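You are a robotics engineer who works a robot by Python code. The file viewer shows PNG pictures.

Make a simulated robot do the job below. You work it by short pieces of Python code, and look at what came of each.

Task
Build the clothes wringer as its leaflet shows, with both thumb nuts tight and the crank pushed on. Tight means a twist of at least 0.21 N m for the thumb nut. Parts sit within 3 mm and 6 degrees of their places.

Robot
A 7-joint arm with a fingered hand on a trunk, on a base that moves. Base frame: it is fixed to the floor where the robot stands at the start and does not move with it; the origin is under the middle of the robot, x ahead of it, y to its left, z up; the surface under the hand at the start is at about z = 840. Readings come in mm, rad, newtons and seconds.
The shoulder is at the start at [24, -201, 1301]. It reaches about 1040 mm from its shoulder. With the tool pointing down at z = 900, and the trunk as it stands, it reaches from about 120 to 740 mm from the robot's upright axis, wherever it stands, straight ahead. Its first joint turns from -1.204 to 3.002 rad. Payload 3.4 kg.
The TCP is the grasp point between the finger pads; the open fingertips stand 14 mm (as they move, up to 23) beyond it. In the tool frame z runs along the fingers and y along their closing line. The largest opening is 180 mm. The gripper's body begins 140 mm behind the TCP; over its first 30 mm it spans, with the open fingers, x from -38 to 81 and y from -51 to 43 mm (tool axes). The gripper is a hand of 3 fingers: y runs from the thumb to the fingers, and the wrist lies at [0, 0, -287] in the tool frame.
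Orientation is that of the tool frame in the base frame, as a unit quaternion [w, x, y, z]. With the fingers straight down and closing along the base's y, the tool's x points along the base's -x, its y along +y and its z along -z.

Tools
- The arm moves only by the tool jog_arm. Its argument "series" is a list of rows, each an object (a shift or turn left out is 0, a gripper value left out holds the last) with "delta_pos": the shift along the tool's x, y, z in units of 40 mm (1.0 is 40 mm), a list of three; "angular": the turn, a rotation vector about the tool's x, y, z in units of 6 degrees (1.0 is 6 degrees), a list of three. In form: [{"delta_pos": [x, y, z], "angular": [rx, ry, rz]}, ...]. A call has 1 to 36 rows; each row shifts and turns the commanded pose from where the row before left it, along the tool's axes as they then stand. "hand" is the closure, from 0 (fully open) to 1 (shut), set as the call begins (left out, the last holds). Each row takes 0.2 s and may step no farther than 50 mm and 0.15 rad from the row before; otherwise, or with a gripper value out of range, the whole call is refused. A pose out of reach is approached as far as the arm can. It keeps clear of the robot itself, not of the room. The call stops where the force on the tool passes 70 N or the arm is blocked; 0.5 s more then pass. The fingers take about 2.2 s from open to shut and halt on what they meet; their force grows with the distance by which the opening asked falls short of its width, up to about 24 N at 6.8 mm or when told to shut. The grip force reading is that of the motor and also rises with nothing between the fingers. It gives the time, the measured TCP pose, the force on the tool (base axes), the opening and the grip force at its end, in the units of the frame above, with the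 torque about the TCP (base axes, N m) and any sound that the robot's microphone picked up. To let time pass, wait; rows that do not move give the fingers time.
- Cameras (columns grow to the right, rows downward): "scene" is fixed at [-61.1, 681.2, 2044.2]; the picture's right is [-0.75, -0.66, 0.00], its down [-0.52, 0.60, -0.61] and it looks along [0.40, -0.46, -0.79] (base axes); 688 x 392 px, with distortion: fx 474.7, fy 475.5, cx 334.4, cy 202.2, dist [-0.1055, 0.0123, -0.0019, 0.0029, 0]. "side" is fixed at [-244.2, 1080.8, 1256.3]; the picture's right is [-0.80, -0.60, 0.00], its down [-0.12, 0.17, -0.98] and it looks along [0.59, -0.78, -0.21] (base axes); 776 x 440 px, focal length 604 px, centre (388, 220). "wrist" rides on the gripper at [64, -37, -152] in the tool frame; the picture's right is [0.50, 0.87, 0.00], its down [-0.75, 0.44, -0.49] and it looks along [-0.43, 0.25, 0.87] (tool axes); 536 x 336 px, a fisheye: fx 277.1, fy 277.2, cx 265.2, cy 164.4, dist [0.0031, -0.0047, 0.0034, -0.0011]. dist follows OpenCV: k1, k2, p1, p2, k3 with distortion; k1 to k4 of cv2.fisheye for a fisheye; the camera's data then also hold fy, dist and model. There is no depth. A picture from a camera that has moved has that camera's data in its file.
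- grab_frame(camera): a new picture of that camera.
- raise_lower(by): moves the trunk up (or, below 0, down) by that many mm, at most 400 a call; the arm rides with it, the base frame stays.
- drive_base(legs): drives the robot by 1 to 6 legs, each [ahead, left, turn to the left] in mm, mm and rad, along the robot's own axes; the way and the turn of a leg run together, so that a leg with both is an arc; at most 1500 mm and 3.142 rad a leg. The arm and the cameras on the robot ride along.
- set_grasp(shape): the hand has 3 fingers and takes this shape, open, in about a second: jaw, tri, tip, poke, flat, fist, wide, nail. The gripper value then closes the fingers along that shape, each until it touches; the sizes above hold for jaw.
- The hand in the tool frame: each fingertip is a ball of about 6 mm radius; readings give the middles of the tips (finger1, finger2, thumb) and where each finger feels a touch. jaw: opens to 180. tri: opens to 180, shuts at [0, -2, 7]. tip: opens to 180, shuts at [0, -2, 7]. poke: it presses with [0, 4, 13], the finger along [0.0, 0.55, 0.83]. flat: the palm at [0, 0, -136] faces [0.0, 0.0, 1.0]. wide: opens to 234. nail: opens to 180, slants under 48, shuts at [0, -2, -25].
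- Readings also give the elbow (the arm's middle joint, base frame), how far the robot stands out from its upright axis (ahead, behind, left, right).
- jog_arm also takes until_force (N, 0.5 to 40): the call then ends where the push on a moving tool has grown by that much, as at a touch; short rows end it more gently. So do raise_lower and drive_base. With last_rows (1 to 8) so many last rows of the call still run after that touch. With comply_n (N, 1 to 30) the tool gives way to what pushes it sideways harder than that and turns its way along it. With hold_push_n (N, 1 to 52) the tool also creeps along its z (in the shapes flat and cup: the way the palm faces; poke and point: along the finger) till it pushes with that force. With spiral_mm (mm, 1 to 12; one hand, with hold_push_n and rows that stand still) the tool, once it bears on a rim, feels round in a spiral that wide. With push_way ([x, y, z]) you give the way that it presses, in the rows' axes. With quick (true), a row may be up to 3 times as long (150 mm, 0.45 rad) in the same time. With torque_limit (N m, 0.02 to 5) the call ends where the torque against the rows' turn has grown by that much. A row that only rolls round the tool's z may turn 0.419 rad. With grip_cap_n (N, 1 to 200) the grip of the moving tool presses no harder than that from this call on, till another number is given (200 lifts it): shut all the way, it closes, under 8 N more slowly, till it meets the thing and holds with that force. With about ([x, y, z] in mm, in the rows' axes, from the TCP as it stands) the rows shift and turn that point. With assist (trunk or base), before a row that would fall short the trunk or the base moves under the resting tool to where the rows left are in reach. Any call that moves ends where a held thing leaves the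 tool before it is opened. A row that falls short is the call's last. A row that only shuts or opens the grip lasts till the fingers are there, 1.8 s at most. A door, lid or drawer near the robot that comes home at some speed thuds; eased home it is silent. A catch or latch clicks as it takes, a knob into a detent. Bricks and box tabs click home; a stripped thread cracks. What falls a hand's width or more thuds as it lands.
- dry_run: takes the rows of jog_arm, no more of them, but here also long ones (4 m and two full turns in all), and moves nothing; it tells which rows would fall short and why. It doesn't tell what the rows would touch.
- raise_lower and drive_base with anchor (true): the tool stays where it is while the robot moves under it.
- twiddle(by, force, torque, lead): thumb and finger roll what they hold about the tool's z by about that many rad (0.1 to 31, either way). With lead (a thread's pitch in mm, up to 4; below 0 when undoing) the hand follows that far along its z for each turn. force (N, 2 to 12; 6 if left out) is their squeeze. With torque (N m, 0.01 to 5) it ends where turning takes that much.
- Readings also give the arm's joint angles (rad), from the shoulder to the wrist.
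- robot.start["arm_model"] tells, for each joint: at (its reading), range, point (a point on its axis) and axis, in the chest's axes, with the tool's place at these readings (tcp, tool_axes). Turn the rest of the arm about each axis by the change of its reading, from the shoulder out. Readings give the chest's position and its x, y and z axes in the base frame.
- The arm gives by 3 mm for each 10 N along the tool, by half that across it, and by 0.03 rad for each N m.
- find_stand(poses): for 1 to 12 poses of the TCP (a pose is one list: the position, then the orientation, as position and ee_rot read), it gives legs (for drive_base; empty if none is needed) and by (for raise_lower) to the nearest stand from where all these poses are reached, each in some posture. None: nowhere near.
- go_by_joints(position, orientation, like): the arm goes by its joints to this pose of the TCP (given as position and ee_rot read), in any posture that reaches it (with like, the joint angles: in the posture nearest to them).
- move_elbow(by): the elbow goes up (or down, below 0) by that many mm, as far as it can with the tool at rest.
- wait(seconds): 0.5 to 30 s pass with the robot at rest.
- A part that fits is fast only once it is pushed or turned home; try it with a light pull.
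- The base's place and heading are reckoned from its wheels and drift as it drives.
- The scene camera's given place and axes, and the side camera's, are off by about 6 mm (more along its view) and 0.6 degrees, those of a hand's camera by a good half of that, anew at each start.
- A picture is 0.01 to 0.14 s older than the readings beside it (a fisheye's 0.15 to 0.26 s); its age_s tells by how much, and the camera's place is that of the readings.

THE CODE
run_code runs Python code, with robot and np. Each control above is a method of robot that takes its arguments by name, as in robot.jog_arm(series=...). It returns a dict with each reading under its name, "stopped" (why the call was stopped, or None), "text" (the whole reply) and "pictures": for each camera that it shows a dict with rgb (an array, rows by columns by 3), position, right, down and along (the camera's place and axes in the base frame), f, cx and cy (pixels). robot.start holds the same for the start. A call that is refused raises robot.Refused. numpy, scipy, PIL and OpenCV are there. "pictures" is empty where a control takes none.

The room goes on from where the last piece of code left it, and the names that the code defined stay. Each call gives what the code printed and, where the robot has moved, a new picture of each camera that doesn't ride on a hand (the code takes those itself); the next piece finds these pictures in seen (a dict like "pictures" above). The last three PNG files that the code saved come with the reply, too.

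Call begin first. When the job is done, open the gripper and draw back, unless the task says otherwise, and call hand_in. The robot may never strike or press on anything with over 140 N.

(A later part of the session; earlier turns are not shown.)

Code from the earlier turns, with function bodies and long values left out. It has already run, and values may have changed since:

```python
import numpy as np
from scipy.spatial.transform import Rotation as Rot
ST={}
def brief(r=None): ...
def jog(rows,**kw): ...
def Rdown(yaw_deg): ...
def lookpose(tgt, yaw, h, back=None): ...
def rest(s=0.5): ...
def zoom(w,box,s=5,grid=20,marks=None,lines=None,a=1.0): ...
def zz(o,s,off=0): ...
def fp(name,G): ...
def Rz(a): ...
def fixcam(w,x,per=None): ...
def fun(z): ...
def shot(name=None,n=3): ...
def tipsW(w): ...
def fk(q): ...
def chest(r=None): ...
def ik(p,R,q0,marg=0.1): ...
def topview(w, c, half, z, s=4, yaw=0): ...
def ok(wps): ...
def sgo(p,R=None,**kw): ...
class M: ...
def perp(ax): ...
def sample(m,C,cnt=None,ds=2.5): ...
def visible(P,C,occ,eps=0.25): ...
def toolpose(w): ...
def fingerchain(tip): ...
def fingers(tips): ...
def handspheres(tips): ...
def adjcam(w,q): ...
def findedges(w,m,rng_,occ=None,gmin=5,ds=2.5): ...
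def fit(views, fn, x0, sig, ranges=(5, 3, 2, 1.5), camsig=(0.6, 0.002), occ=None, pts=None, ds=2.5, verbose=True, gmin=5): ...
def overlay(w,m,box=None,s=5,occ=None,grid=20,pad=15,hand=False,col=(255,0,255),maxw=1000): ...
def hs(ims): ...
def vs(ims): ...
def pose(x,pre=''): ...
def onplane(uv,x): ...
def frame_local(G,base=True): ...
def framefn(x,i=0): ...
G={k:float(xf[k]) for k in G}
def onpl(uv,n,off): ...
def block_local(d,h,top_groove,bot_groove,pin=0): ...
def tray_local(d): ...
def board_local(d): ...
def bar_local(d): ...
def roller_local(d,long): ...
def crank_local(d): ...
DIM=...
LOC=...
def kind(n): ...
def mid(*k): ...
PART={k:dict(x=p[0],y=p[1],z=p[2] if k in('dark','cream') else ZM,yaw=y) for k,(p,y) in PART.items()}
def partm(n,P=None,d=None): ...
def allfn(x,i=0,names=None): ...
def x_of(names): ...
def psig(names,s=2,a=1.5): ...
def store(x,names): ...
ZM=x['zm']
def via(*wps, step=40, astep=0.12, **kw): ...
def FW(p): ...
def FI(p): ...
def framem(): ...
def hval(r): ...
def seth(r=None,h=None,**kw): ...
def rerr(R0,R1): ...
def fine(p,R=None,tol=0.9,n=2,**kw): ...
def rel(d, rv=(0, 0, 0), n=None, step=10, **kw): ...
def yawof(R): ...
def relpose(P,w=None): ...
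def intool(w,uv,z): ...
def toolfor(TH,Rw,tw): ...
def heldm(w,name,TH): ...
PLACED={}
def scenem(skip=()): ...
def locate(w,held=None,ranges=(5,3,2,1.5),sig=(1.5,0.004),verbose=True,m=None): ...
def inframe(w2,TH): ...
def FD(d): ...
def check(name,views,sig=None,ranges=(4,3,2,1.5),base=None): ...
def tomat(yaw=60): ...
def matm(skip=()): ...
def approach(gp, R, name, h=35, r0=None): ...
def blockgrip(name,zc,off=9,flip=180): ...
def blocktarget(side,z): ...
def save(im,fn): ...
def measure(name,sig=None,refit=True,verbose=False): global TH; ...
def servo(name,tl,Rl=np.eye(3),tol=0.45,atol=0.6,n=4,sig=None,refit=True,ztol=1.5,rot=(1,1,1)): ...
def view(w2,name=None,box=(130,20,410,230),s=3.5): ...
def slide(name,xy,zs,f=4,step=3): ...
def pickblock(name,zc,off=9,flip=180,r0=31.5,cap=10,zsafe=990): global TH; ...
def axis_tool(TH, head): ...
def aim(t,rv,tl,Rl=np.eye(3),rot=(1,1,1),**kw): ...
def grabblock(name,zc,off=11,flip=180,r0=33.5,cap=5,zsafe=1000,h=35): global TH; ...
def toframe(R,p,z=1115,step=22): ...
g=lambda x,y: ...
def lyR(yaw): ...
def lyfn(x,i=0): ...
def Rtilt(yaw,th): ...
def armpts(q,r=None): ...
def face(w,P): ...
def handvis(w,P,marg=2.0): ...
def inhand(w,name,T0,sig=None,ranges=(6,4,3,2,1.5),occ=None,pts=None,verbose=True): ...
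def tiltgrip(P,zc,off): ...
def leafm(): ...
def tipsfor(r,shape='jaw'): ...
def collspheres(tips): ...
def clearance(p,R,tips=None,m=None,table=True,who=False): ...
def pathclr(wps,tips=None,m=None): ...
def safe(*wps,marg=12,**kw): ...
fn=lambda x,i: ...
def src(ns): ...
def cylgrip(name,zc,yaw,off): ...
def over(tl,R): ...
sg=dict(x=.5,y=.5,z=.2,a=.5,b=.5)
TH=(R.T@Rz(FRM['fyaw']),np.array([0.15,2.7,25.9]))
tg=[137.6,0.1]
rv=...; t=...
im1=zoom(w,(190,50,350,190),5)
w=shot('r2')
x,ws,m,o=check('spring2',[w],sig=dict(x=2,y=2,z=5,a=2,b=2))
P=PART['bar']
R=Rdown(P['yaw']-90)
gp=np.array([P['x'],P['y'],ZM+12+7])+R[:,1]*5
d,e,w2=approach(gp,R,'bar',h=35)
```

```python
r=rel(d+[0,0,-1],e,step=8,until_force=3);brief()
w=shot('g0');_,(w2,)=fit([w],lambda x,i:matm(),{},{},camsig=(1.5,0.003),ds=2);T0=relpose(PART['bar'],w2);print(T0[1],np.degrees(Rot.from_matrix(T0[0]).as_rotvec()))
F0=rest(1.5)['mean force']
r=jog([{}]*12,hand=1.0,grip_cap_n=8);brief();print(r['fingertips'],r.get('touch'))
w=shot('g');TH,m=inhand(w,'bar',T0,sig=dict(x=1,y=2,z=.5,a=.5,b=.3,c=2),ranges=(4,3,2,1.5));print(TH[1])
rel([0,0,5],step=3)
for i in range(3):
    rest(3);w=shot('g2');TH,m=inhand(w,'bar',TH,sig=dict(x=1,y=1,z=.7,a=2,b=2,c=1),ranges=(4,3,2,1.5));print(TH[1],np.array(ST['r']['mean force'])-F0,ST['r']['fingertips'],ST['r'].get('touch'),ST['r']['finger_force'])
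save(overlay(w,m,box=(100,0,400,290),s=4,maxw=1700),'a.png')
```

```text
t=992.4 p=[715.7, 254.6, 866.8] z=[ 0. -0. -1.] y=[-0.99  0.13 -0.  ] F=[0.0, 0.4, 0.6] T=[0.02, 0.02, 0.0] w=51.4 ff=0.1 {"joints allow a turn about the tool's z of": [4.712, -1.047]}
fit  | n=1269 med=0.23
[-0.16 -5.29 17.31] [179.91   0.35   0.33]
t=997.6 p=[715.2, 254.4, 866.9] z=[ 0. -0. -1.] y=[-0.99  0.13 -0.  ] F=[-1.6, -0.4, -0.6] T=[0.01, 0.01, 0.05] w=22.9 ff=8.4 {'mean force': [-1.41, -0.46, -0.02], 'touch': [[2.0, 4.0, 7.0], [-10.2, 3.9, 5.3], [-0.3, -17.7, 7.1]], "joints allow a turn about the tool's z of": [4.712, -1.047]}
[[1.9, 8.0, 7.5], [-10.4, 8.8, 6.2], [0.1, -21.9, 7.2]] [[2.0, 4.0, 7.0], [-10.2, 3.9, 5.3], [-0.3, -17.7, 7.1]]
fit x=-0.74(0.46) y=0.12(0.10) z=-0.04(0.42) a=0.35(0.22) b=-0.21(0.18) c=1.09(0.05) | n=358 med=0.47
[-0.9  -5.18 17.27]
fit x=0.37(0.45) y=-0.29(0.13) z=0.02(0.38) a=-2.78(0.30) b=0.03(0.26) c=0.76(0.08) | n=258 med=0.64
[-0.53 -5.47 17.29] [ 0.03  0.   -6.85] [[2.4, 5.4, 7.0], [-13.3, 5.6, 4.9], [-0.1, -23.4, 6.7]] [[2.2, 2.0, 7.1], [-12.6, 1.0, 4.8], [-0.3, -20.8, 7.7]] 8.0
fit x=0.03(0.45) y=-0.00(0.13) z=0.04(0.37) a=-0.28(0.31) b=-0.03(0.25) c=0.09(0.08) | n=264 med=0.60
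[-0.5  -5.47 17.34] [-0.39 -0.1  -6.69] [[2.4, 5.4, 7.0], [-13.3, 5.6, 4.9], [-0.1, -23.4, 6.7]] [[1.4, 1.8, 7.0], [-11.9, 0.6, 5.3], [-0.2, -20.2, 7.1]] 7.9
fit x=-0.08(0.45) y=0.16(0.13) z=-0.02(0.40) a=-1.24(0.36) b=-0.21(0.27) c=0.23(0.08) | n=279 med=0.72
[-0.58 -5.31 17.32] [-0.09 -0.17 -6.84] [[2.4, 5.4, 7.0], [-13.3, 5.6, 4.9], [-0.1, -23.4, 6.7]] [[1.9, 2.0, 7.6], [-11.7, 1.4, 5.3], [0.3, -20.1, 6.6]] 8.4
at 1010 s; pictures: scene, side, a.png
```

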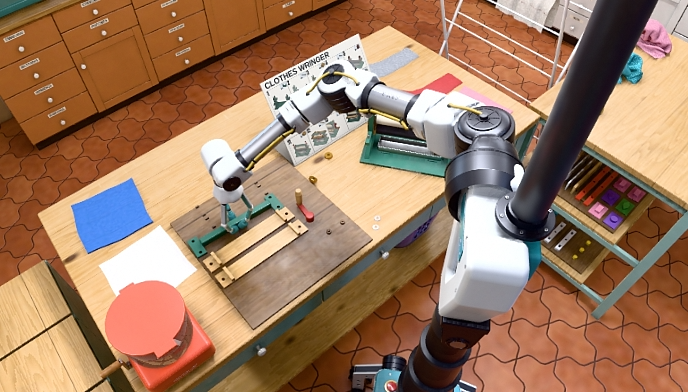

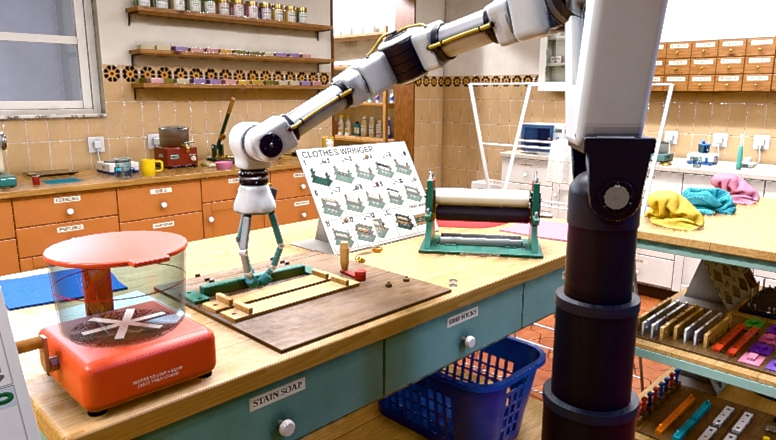

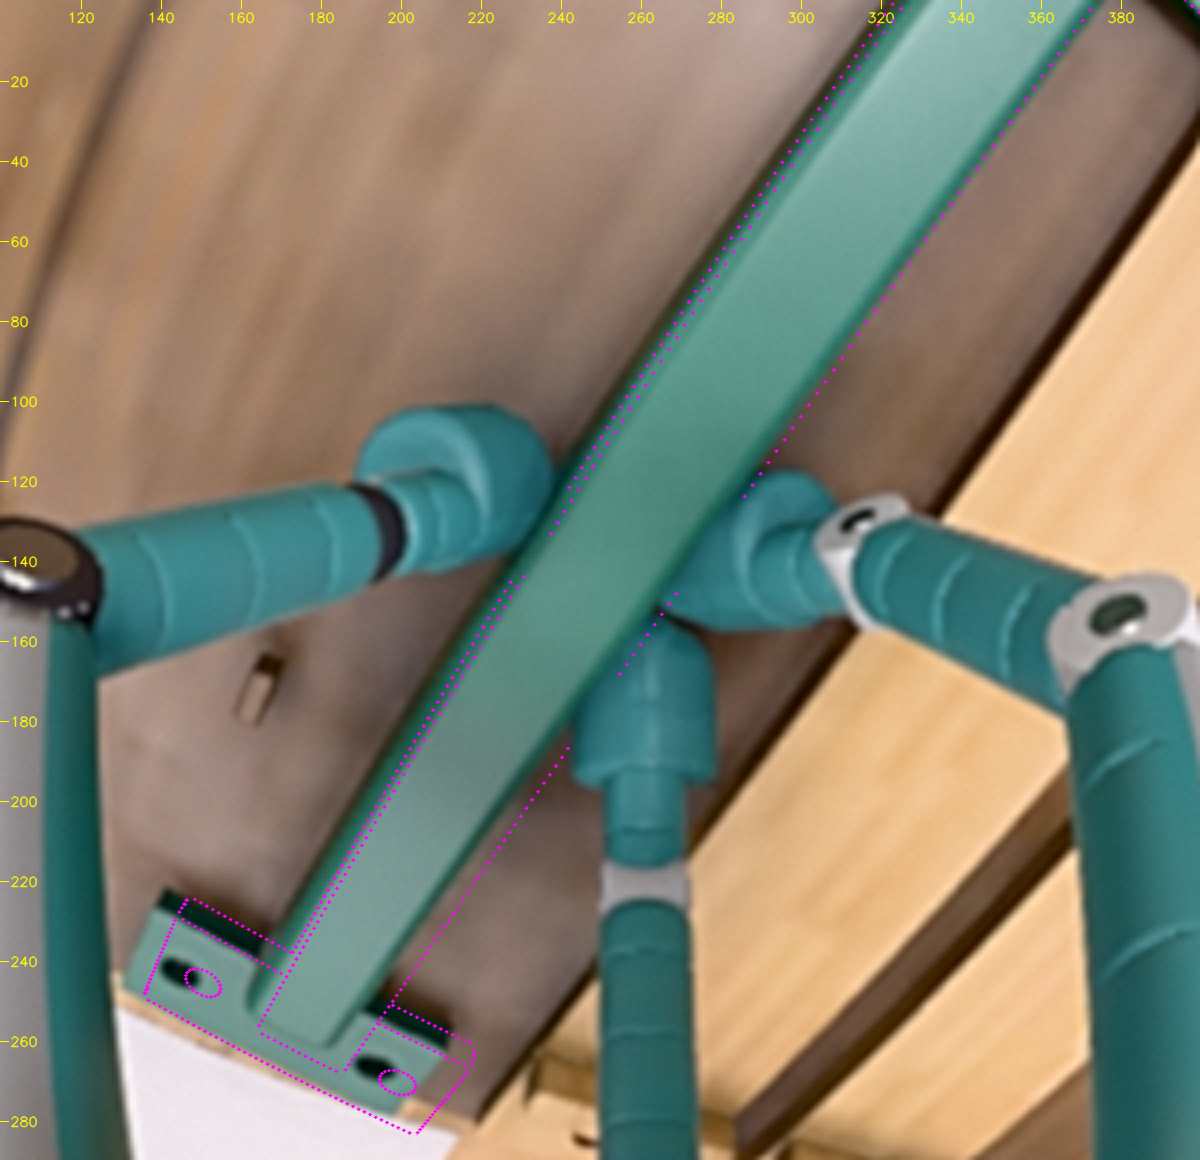

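```python
def barpts(TH_,uvs):
    # the two holes at the tool's -x end: first the one toward -y, then +y
    H=[np.array([s*138,t*G['py'],DIM['gpt']]) for s in(1,-1) for t in(1,-1)]
    T=[TH_[0]@q+TH_[1] for q in H];idx=[i for i in range(4) if T[i][0]<0];idx.sort(key=lambda i:T[i][1])
    return [(H[i],np.array(uv,float)) for i,uv in zip(idx,uvs)]
TH,m=inhand(w,'bar',TH,sig=dict(x=2,y=2,z=1,a=3,b=3,c=3),ranges=(3,2,1.5),pts=barpts(TH,[(145,242.5),(193.5,266.5)]))
p,Rt=toolpose(w);Rw=Rt@TH[0];print(TH[1],p+Rt@TH[1],Rot.from_matrix(Rw).as_euler('ZYX',degrees=True))
save(overlay(w,m,box=(100,0,400,290),s=4,maxw=1700),'a.png');brief()
```

```text
fit x=-0.35(0.34) y=-1.27(0.11) z=1.11(0.35) a=3.44(0.23) b=0.16(0.24) c=2.00(0.06) | n=358 med=0.49
[-0.93 -6.57 18.43] [722.49 255.32 851.85] [-102.04    0.37   -0.62]
t=1009.7 p=[716.8, 255.6, 868.9] z=[-0. -0. -1.] y=[-0.99  0.13 -0.  ] F=[0.0, 0.0, -6.4] T=[-0.03, 0.08, 0.0] w=22.7 ff=8.4 {'mean force': [0.04, -0.08, -6.86], 'touch': [[1.9, 2.0, 7.6], [-11.7, 1.4, 5.3], [0.3, -20.1, 6.6]]}
at 1010 s; pictures: a.png
```

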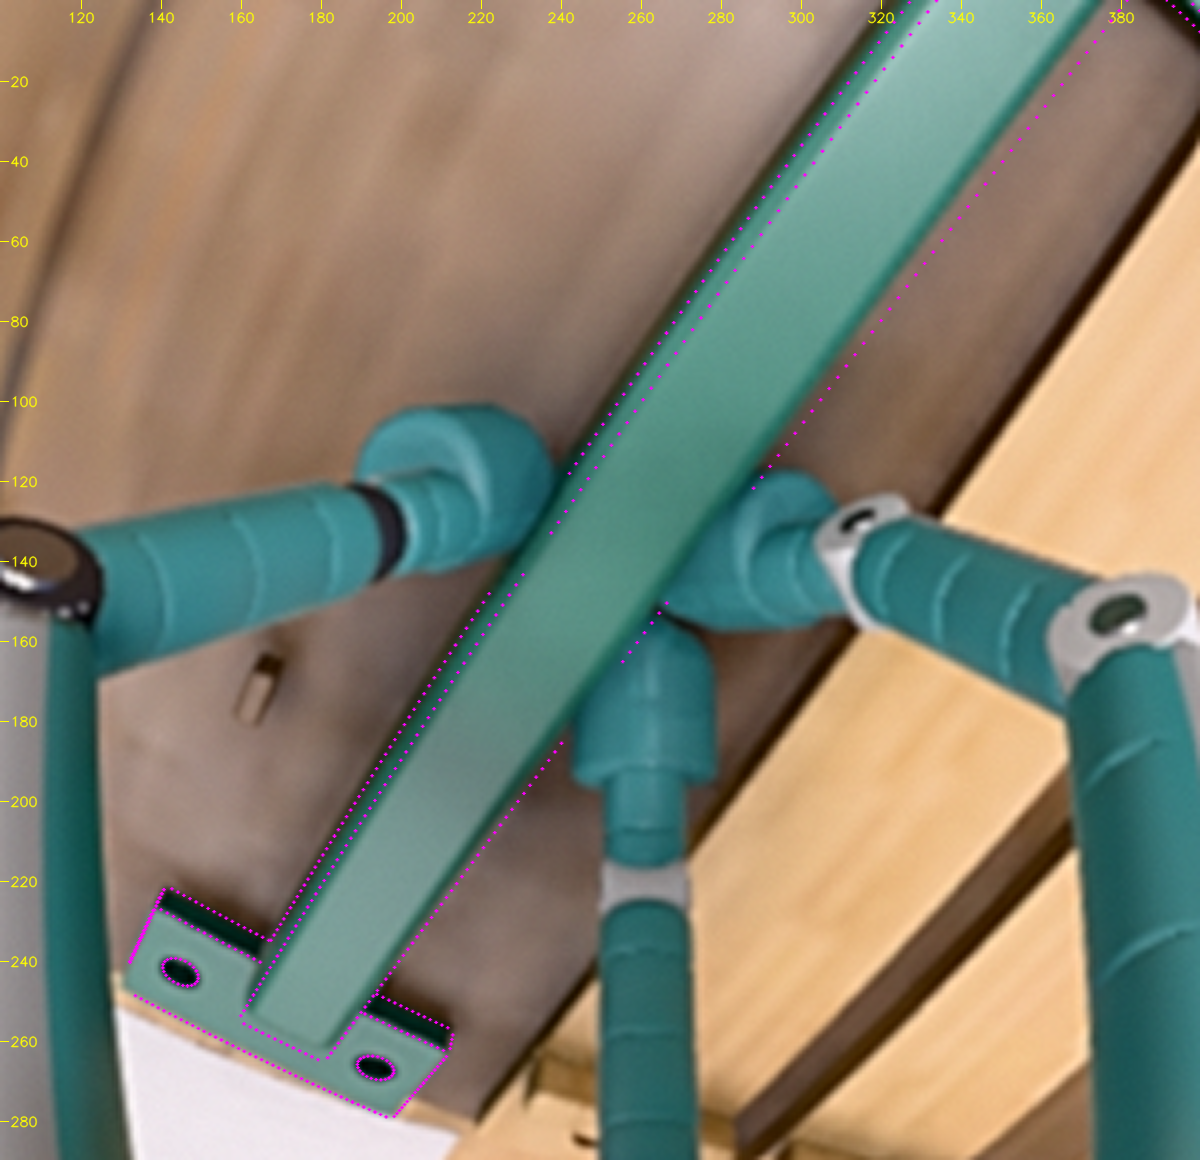

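```python
rel([1,0,0],np.radians([0,0,4.0]),n=6);brief()
r=rel([0,0,-5],step=2);rest();brief()
seth(32);brief()
rel([0,0,50],step=15);w=shot('bb1')
for n in ('board1','board2','bar'):
    pass
_,(w2,)=fit([w],lambda x,i:partm('board1')+partm('crank'),{},{},camsig=(1.5,0.003),ds=2)
for n in ('board2','bar'):
    x,_=fit([w2],lambda x,i:partm(n,x),PART[n],dict(x=3,y=3,yaw=2),camsig=None,occ=matm((n,)),ds=1.5,ranges=(6,4,3,2,1.5));print(PART[n]);PART[n]=x
save(overlay(w2,matm(),box=(0,0,536,336),s=3,maxw=1700),'a.png')
```

```text
t=1011.5 p=[718.2, 254.7, 869.0] z=[ 0. -0. -1.] y=[-1.    0.07 -0.  ] F=[0.0, -0.1, -8.3] T=[0.0, 0.08, -0.02] w=22.6 ff=8.4 {'touch': [[1.9, 2.3, 6.8], [-11.5, 1.1, 4.8], [-0.8, -20.4, 7.0]], "joints allow a turn about the tool's z of": [4.887, -1.047]}
t=1012.8 p=[718.4, 253.9, 868.4] z=[ 0. -0. -1.] y=[-1.    0.07 -0.  ] F=[-0.3, -2.1, -0.5] T=[-0.03, -0.01, -0.04] w=22.7 ff=7.9 {'mean force': [-0.17, -1.59, -1.06], 'touch': [[1.6, 1.9, 7.0], [-12.8, 1.4, 4.9], [0.1, -20.2, 7.1]]}
t=1014.7 p=[717.9, 253.8, 866.9] z=[ 0.01 -0.   -1.  ] y=[-1.    0.07 -0.01] F=[0.3, -0.2, -0.2] T=[0.02, -0.01, -0.02] w=51.4 ff=0.1 {'mean force': [-0.15, 0.0, 0.07]}
fit  | n=574 med=0.17
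fit x=655.16(0.05) y=262.20(0.08) yaw=262.11(0.03) | n=515 med=0.16
{'x': 655.3980110857461, 'y': 262.1512101418426, 'z': 849.7743620388777, 'yaw': 262.25872989491097}
fit x=727.06(0.05) y=254.60(0.11) yaw=261.95(0.04) | n=559 med=0.36
{'x': np.float64(722.0718106892535), 'y': np.float64(253.24367400298058), 'z': 849.7743620388777, 'yaw': np.float64(262.3004359143184)}
at 1017 s; pictures: scene, side, a.png
```

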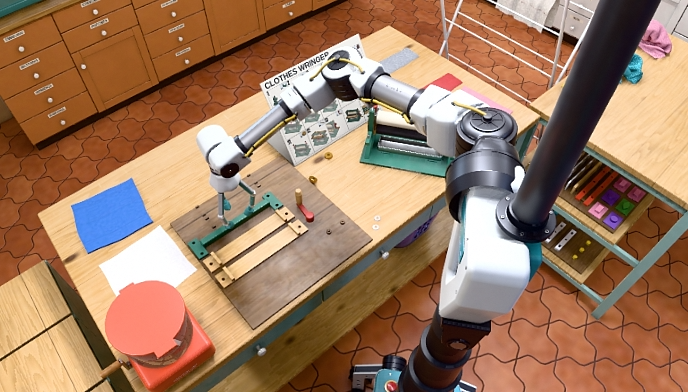

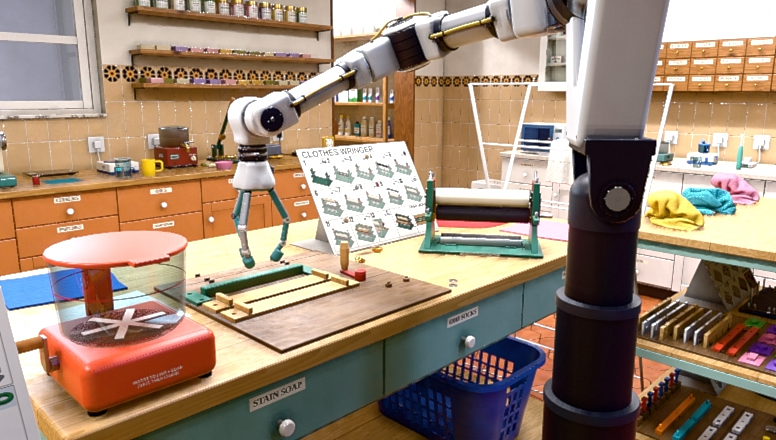

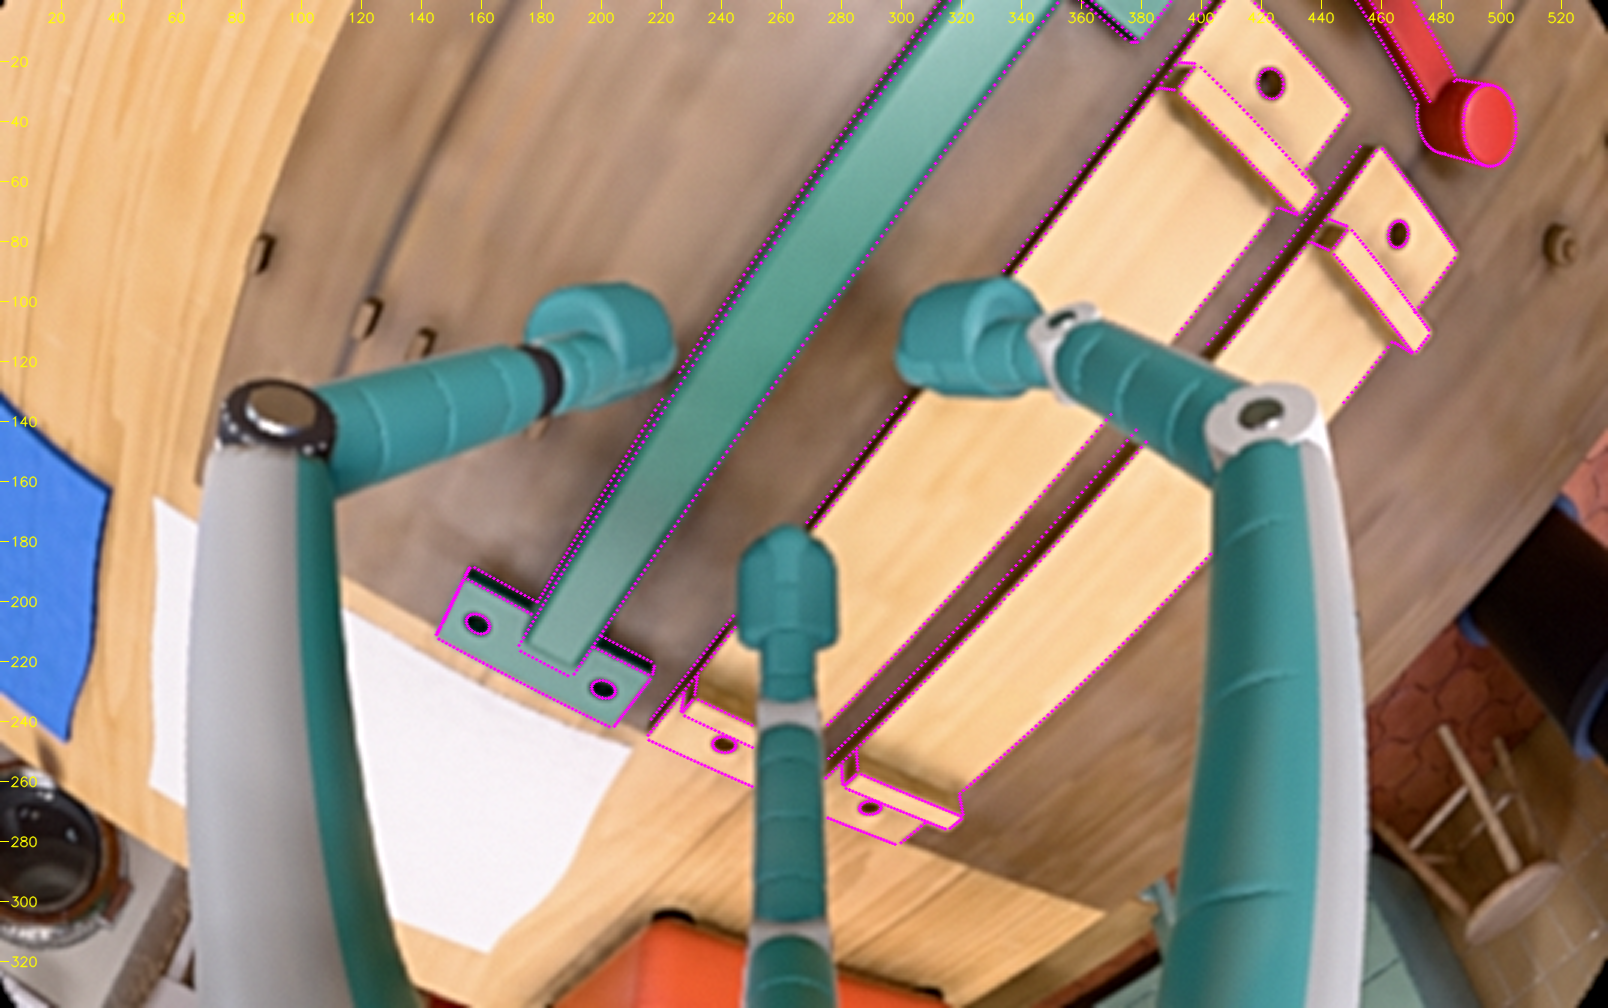

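```python
def bar_local(d):
    rc=d.get('grc',3.);m=M();a=d['ga']-4;k=rc*0.35
    m.obox((-d['ga'],-d['gb']+k,k),(d['ga'],d['gb']-k,d['gh']-k))
    for s in(1,-1):
        for z in(rc+d['gz0'],d['gh']-rc): m.cyl((-a,s*(d['gb']-rc),z),(a,s*(d['gb']-rc),z),rc,ends=(0,0))
        m.box((s*138-d['gpa'],-d['gpb'],0),(s*138+d['gpa'],d['gpb'],d['gpt']))
        for t in(1,-1): m.circ((s*d.get('ghx',138),t*d.get('ghy',G['py']),d['gpt']),(0,0,1),d['ghr'])
    return m
LOC['bar']=bar_local
P=PART['bar'];c=np.array([P['x'],P['y'],ZM]);V=[w]
for yaw,hh in((172,990),(140,950),(112,930),(200,960)):
    p,R=lookpose(c+[0,-20 if yaw>150 else 0,0],yaw,hh);safe((p,R));rest();V.append(shot('B%d'%yaw))
V2=[fit([v],lambda x,i:partm('board1')+partm('board2')+partm('crank'),{},{},camsig=(1.5,0.003),ds=2,occ=partm('bar'))[1][0] for v in V]
x0=dict(PART['bar'],grc=3.,ghx=138.,ghy=G['py'],**{k:DIM[k] for k in('gb','gh','gz0','gpa','gpb','gpt','ghr')})
x,V3=fit(V2,lambda x,i:bar_local(dict(DIM,**x)).tf(*pose(x))+matm(('bar',)),x0,dict(x=1,y=1,yaw=.5,grc=2,gb=1,gh=2,gz0=2,gpa=1,gpb=1,gpt=1,ghr=.5,ghx=1,ghy=1),camsig=(0.4,0.001),ds=2,ranges=(2,1.5,1.5))
m=bar_local(dict(DIM,**x)).tf(*pose(x))
save(overlay(V3[1],m,s=5,maxw=1700),'a.png');save(overlay(V3[3],m,s=4,maxw=1800),'b.png')
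```

```text
fit  | n=960 med=0.16
fit  | n=822 med=0.17
fit  | n=897 med=0.18
fit  | n=424 med=0.15
fit  | n=844 med=0.18
fit x=727.05(0.05) y=254.26(0.07) yaw=261.85(0.02) grc=0.45(0.06) gb=10.39(0.04) gh=22.50(0.17) gz0=1.34(0.27) gpa=15.56(0.05) gpb=35.64(0.06) gpt=7.22(0.12) ghr=4.63(0.07) ghx=138.18(0.12) ghy=24.57(0.10) | n=6467 med=0.20
at 1029 s; pictures: scene, side, a.png, b.png
```

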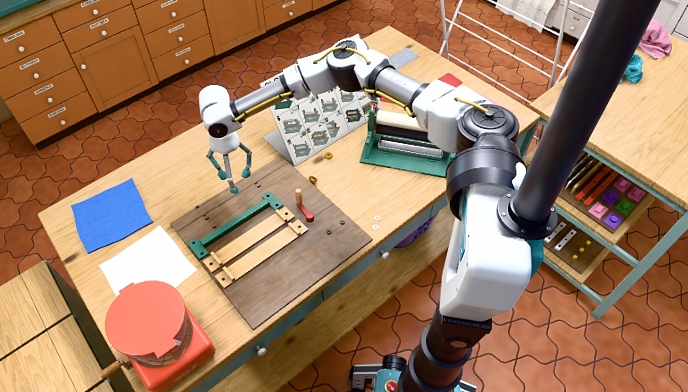

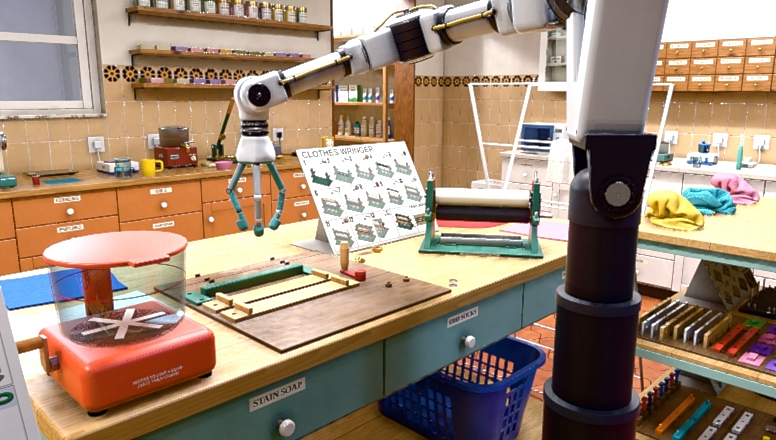

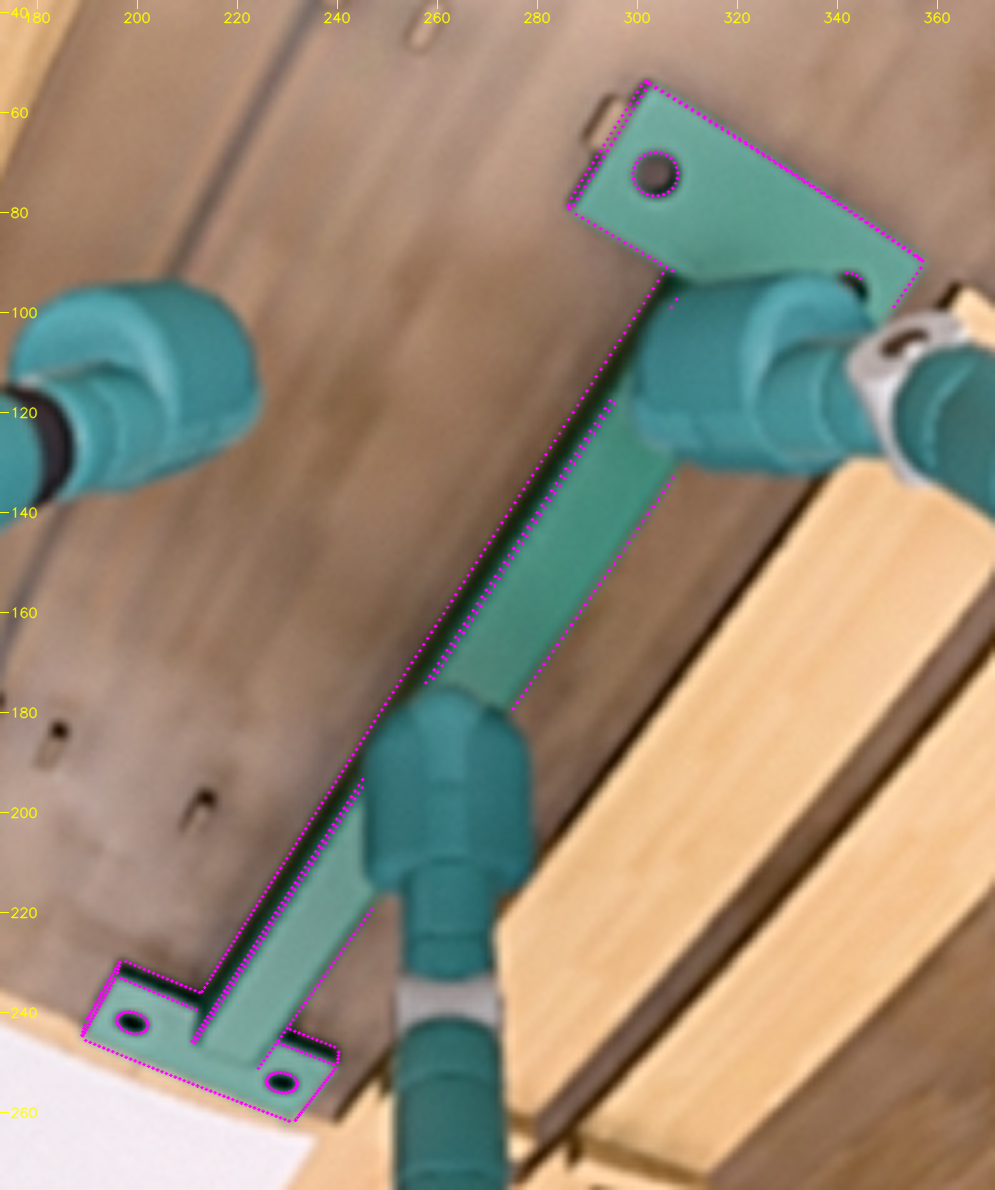

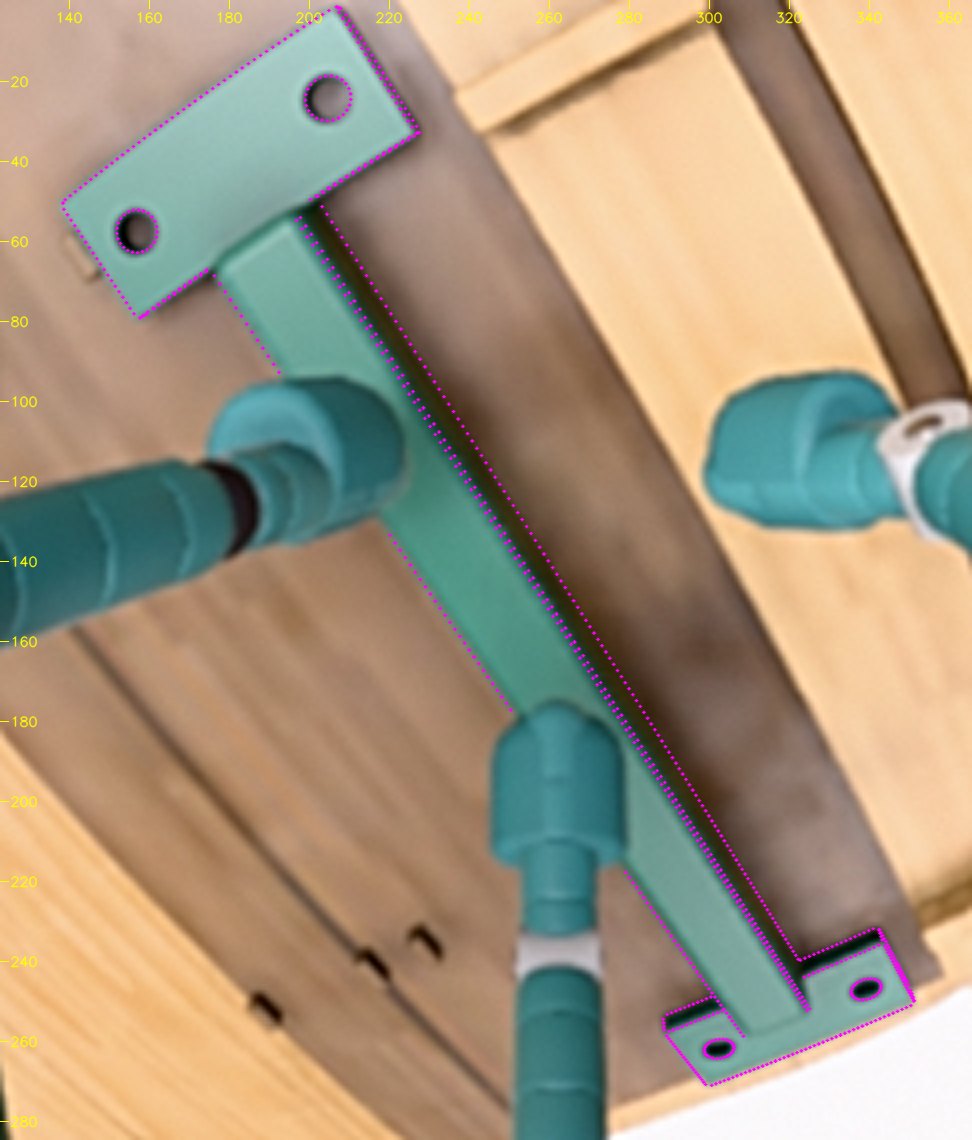

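```python
for k in('grc','gb','gh','gz0','gpa','gpb','gpt','ghr'): DIM[k]=x[k]
PART['bar']={k:x[k] for k in('x','y','z','yaw')}
DIM['gyn']=10.4;DIM['gyf']=-10.4
def barh_local(d):
    m=M();a=d['ga']-6
    m.obox((-d['ga'],-9.3,1.5),(d['ga'],9.3,20.5));m.seg((-a,d['gyn'],1.),(a,d['gyn'],1.));m.seg((-a,d['gyf'],21.5),(a,d['gyf'],21.5))
    for s in(1,-1):
        m.box((s*138-d['gpa'],-d['gpb'],0),(s*138+d['gpa'],d['gpb'],d['gpt']))
        for t in(1,-1): m.circ((s*138.1,t*24.6,d['gpt']),(0,0,1),d['ghr'])
    return m
LOC['barh']=barh_local
P=PART['bar'];R=Rdown(P['yaw']-90);gp=np.array([P['x'],P['y'],ZM+10+7])+R[:,1]*5.5
safe((gp+[0,0,60],R));d,e,w2=approach(gp,R,'bar',h=30);PART['bar']=P
r=rel(d,e,step=8,until_force=3);brief();rest()
w=shot('g0',n=5);_,(w2,)=fit([w],lambda x,i:partm('board1')+partm('board2')+partm('crank')+barh_local(dict(DIM,**x)).tf(*pose(P)),dict(gyn=10.4,gyf=-10.4),dict(gyn=1,gyf=1),camsig=(1.5,0.003),ds=2);print(_)
DIM.update(_);T0=relpose(P,w2);print(T0[1],np.degrees(Rot.from_matrix(T0[0]).as_rotvec()))
T1,m=inhand(w,'barh',T0,sig=dict(x=2,y=2,z=1,a=2,b=2,c=2),ranges=(3,2,1.5))
save(overlay(w,m,box=(100,0,400,290),s=4,maxw=1700),'a.png')
```

```text
fit  | n=1411 med=0.21
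fit x=727.08(0.04) y=254.18(0.12) yaw=261.84(0.03) | n=657 med=0.31
way [ -0.27  -0.16 -30.16] turn [ 0.06  0.06 -0.41]
t=1034.2 p=[721.5, 256.5, 867.7] z=[-0. -0. -1.] y=[-0.99  0.14  0.  ] F=[-0.1, 1.0, -0.1] T=[0.03, 0.01, 0.0] w=51.4 ff=0.2 {"joints allow a turn about the tool's z of": [4.887, -1.047]}
fit gyn=10.70(0.08) gyf=-10.43(0.09) | n=1165 med=0.16
{'gyn': np.float64(10.69952217088064), 'gyf': np.float64(-10.433723262232435)}
[ 0.47 -5.09 17.59] [-179.96    0.14   -0.09]
fit x=0.71(0.50) y=0.00(0.10) z=0.14(0.53) a=0.15(0.25) b=-0.30(0.23) c=0.05(0.05) | n=329 med=0.12
at 1035 s; pictures: scene, side, a.png
```

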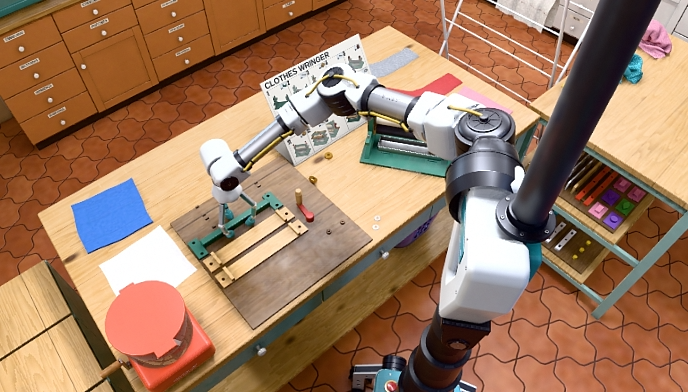

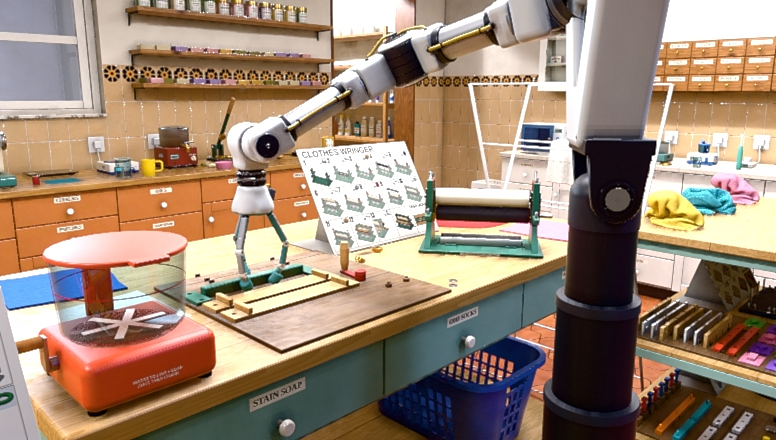

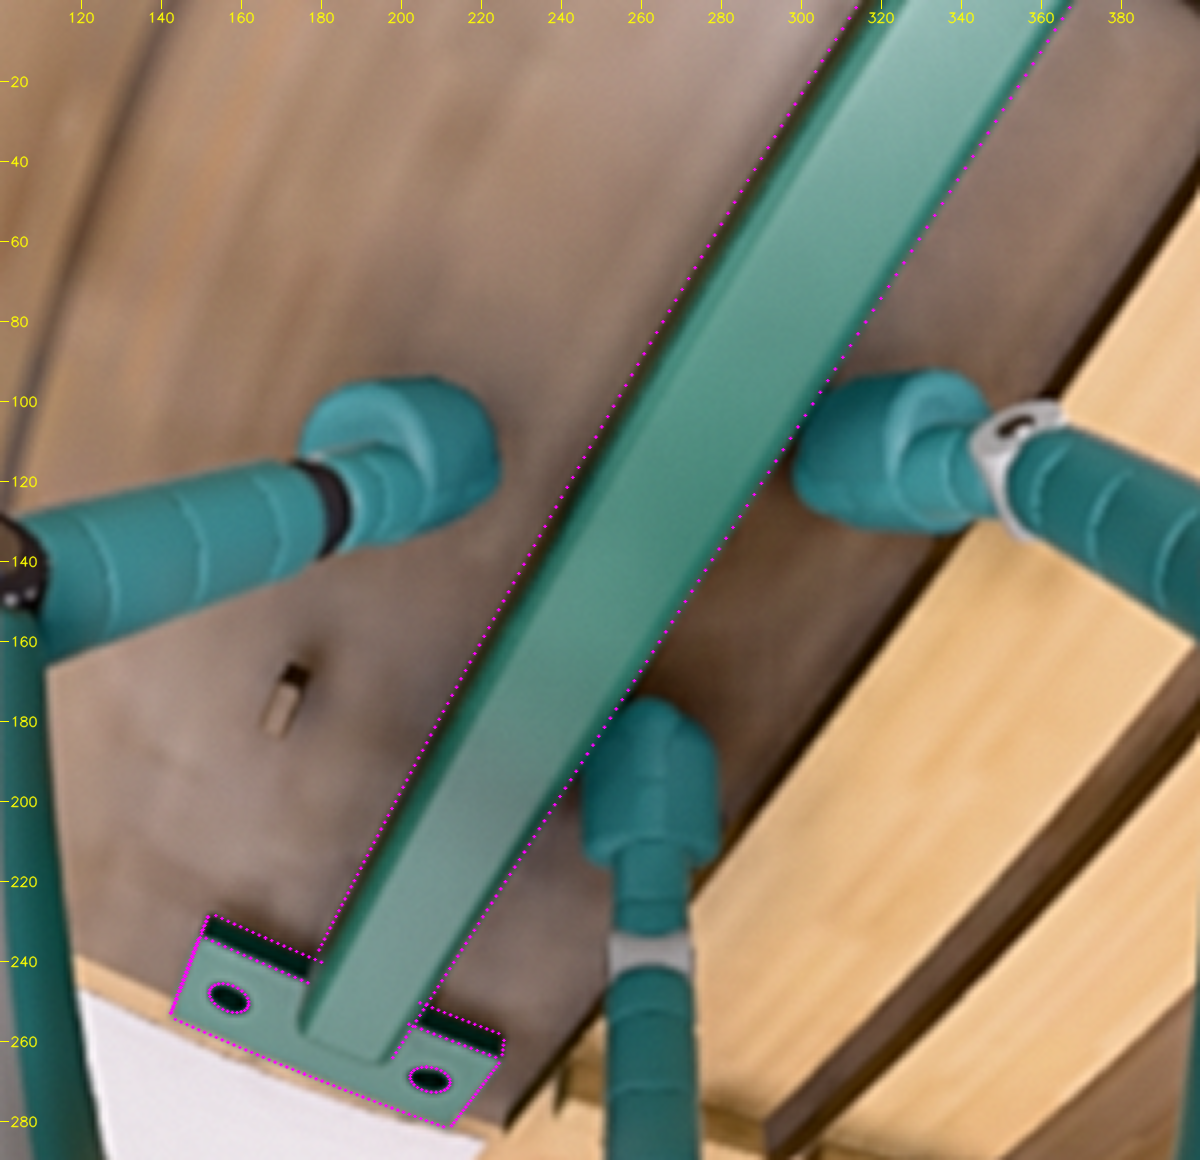

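```python
for rr in (23,20,18,16.3):
    seth(rr,grip_cap_n=24);print(rr,ST['r']['width'],ST['r']['finger_force'],ST['r']['fingertips'],ST['r'].get('touch'),ST['r']['mean force'])
    if ST['r']['finger_force']>15: break
rest(3);print(rr,ST['r']['width'],ST['r']['finger_force'],ST['r']['fingertips'],ST['r'].get('touch'),ST['r']['mean force'])
w=shot('g');TH,m=inhand(w,'barh',T0,sig=dict(x=1,y=2,z=.5,a=.5,b=.3,c=2),ranges=(4,3,2,1.5));print(TH[1])
save(overlay(w,m,box=(100,0,400,290),s=4,maxw=1700),'a.png')
```

```text
23 35.5 0.1 [[21.5, 11.6, 7.7], [-20.4, 12.0, 7.2], [0.4, -24.4, 6.6]] None [0.13, 0.23, 0.22]
20 29.3 2.7 [[14.0, 10.0, 6.8], [-15.6, 10.4, 6.9], [0.4, -21.6, 6.8]] [[14.2, 5.2, 7.1], [-16.4, 4.7, 7.3], [-0.1, -16.5, 7.0]] [-0.92, -0.17, 0.37]
18 26.6 9.2 [[8.6, 8.6, 5.2], [-9.2, 8.8, 4.2], [-0.6, -20.9, 7.2]] [[8.1, 3.4, 4.8], [-9.3, 3.1, 4.9], [-0.1, -18.2, 7.3]] [-2.58, 0.21, -0.28]
16.3 26.9 23.1 [[7.7, 6.5, 5.4], [-7.3, 6.7, 4.2], [0.0, -21.9, 6.3]] [[6.9, 3.6, 5.9], [-7.9, 2.8, 6.1], [0.1, -19.3, 6.4]] [-3.19, 0.76, -0.13]
16.3 27.1 22.3 [[7.7, 6.5, 5.4], [-7.1, 6.5, 5.2], [0.0, -21.9, 6.3]] [[7.0, 3.2, 6.7], [-7.9, 3.6, 5.3], [0.5, -18.9, 6.1]] [-3.09, 0.65, -0.02]
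fit x=0.11(0.45) y=-0.09(0.11) z=-0.06(0.42) a=0.46(0.26) b=-0.19(0.18) c=1.26(0.06) | n=262 med=0.35
[ 0.58 -5.18 17.53]
at 1045 s; pictures: scene, side, a.png
```

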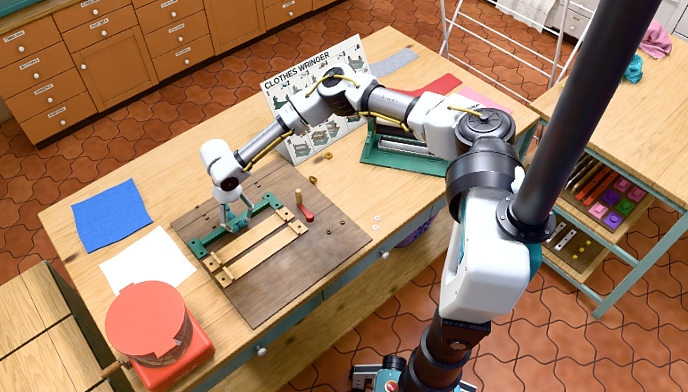

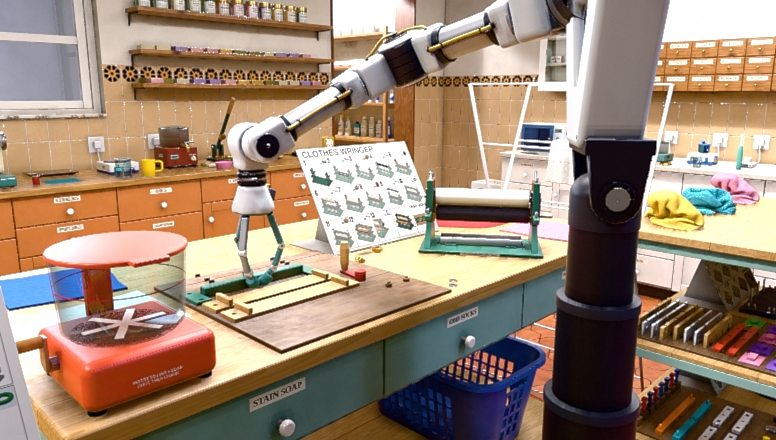

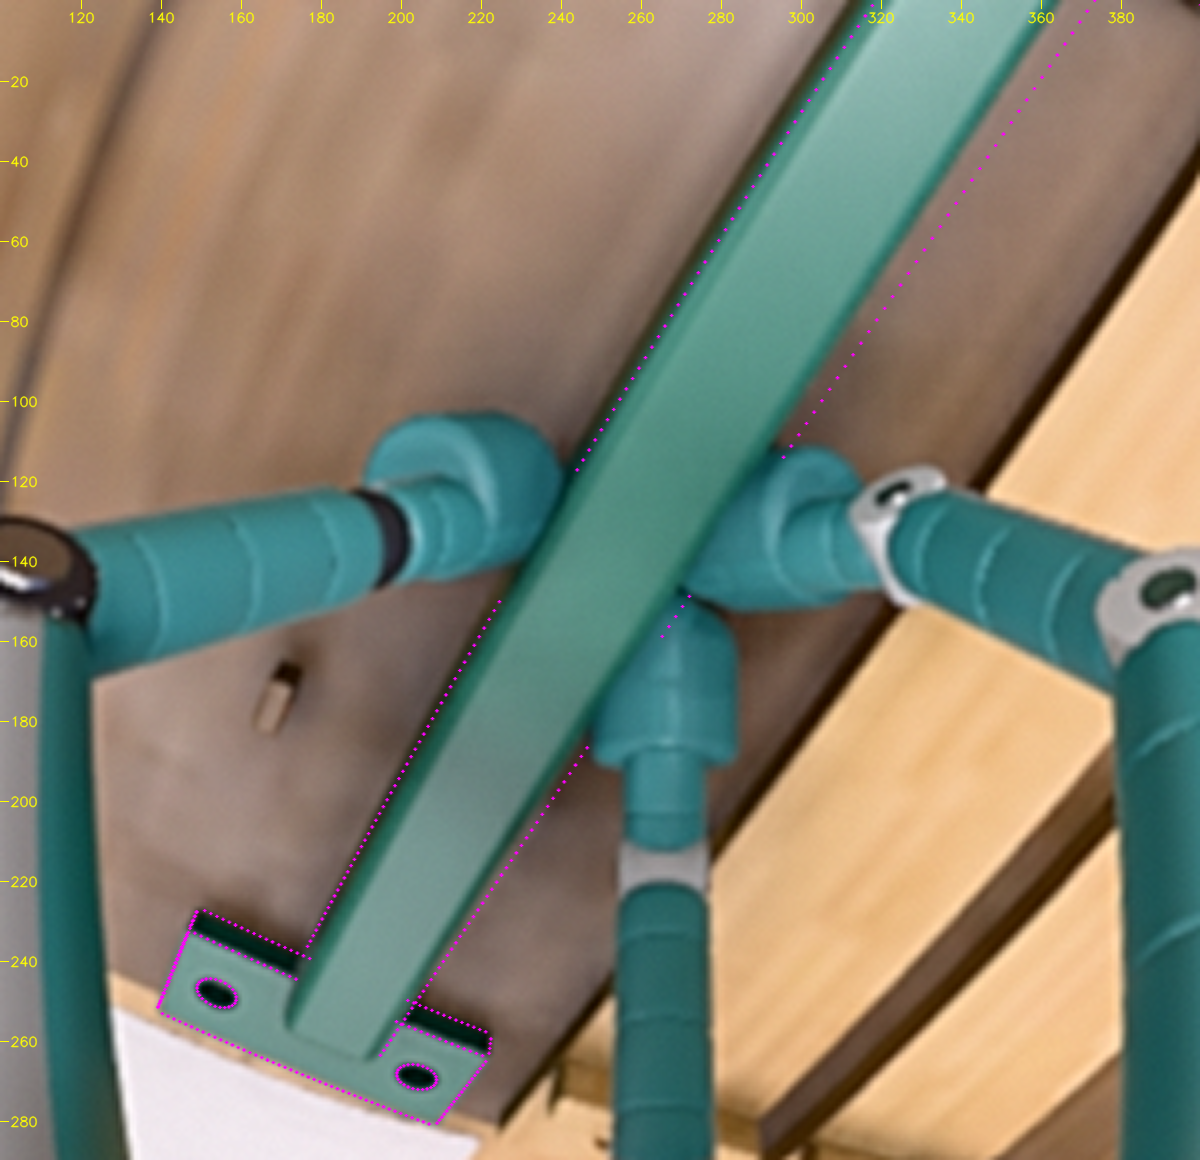

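```python
sb=dict(x=1,y=1,z=.7,a=2,b=2,c=1)
TH,m=inhand(w,'barh',(T0[0],T0[1]+[0,-2.6,0]),sig=dict(x=1,y=2,z=.5,a=.5,b=.3,c=2),ranges=(2,1.5,1.5));print(TH[1])
rel([0,0,9],step=3)
def ang(TH): return np.degrees(Rot.from_matrix(TH[0]@np.diag([1,-1,-1])).as_rotvec())
for i in range(4):
    rest(4);w=shot('g2');TH,m=inhand(w,'barh',TH,sig=sb,ranges=(3,2,1.5));print(TH[1],ang(TH),np.array(ST['r']['mean force']),ST['r']['wrist_torque'],ST['r']['fingertips'],ST['r']['finger_force'])
save(overlay(w,m,box=(100,0,400,290),s=4,maxw=1700),'a.png')
```

```text
fit x=0.34(0.45) y=0.38(0.08) z=-0.18(0.37) a=0.23(0.21) b=-0.18(0.17) c=0.36(0.05) | n=289 med=0.14
[ 0.81 -7.3  17.41]
fit x=0.21(0.47) y=-0.42(0.09) z=0.14(0.48) a=0.37(0.24) b=-0.65(0.22) c=0.39(0.05) | n=294 med=0.13
[ 1.02 -7.72 17.55] [ 0.64 -0.88  0.66] [ 0.06  0.11 -8.47] [0.02, 0.05, 0.03] [[7.7, 6.5, 5.4], [-7.1, 6.5, 5.2], [0.0, -21.9, 6.3]] 23.2
fit x=0.11(0.47) y=0.01(0.09) z=0.04(0.48) a=-0.00(0.24) b=-0.05(0.22) c=0.01(0.05) | n=296 med=0.12
[ 1.13 -7.71 17.59] [ 0.64 -0.94  0.66] [ 0.35 -0.41 -8.53] [0.0, 0.07, -0.05] [[7.7, 6.5, 5.4], [-7.1, 6.5, 5.2], [0.0, -21.9, 6.3]] 23.0
fit x=0.12(0.45) y=-0.17(0.09) z=0.11(0.48) a=0.29(0.23) b=0.19(0.21) c=-0.01(0.05) | n=305 med=0.12
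[ 1.25 -7.88 17.7 ] [ 0.92 -0.75  0.65] [-0.27  0.   -8.48] [0.05, 0.07, -0.06] [[7.7, 6.5, 5.4], [-6.8, 6.7, 4.5], [0.0, -21.9, 6.3]] 22.0
fit x=0.07(0.45) y=-0.01(0.09) z=0.02(0.48) a=0.05(0.23) b=-0.03(0.21) c=0.01(0.05) | n=305 med=0.13
[ 1.33 -7.89 17.72] [ 0.97 -0.78  0.67] [-0.1   0.24 -8.4 ] [0.03, 0.1, -0.03] [[7.7, 6.5, 5.4], [-6.8, 6.7, 4.5], [0.0, -21.9, 6.3]] 22.6
at 1065 s; pictures: scene, side, a.png
```

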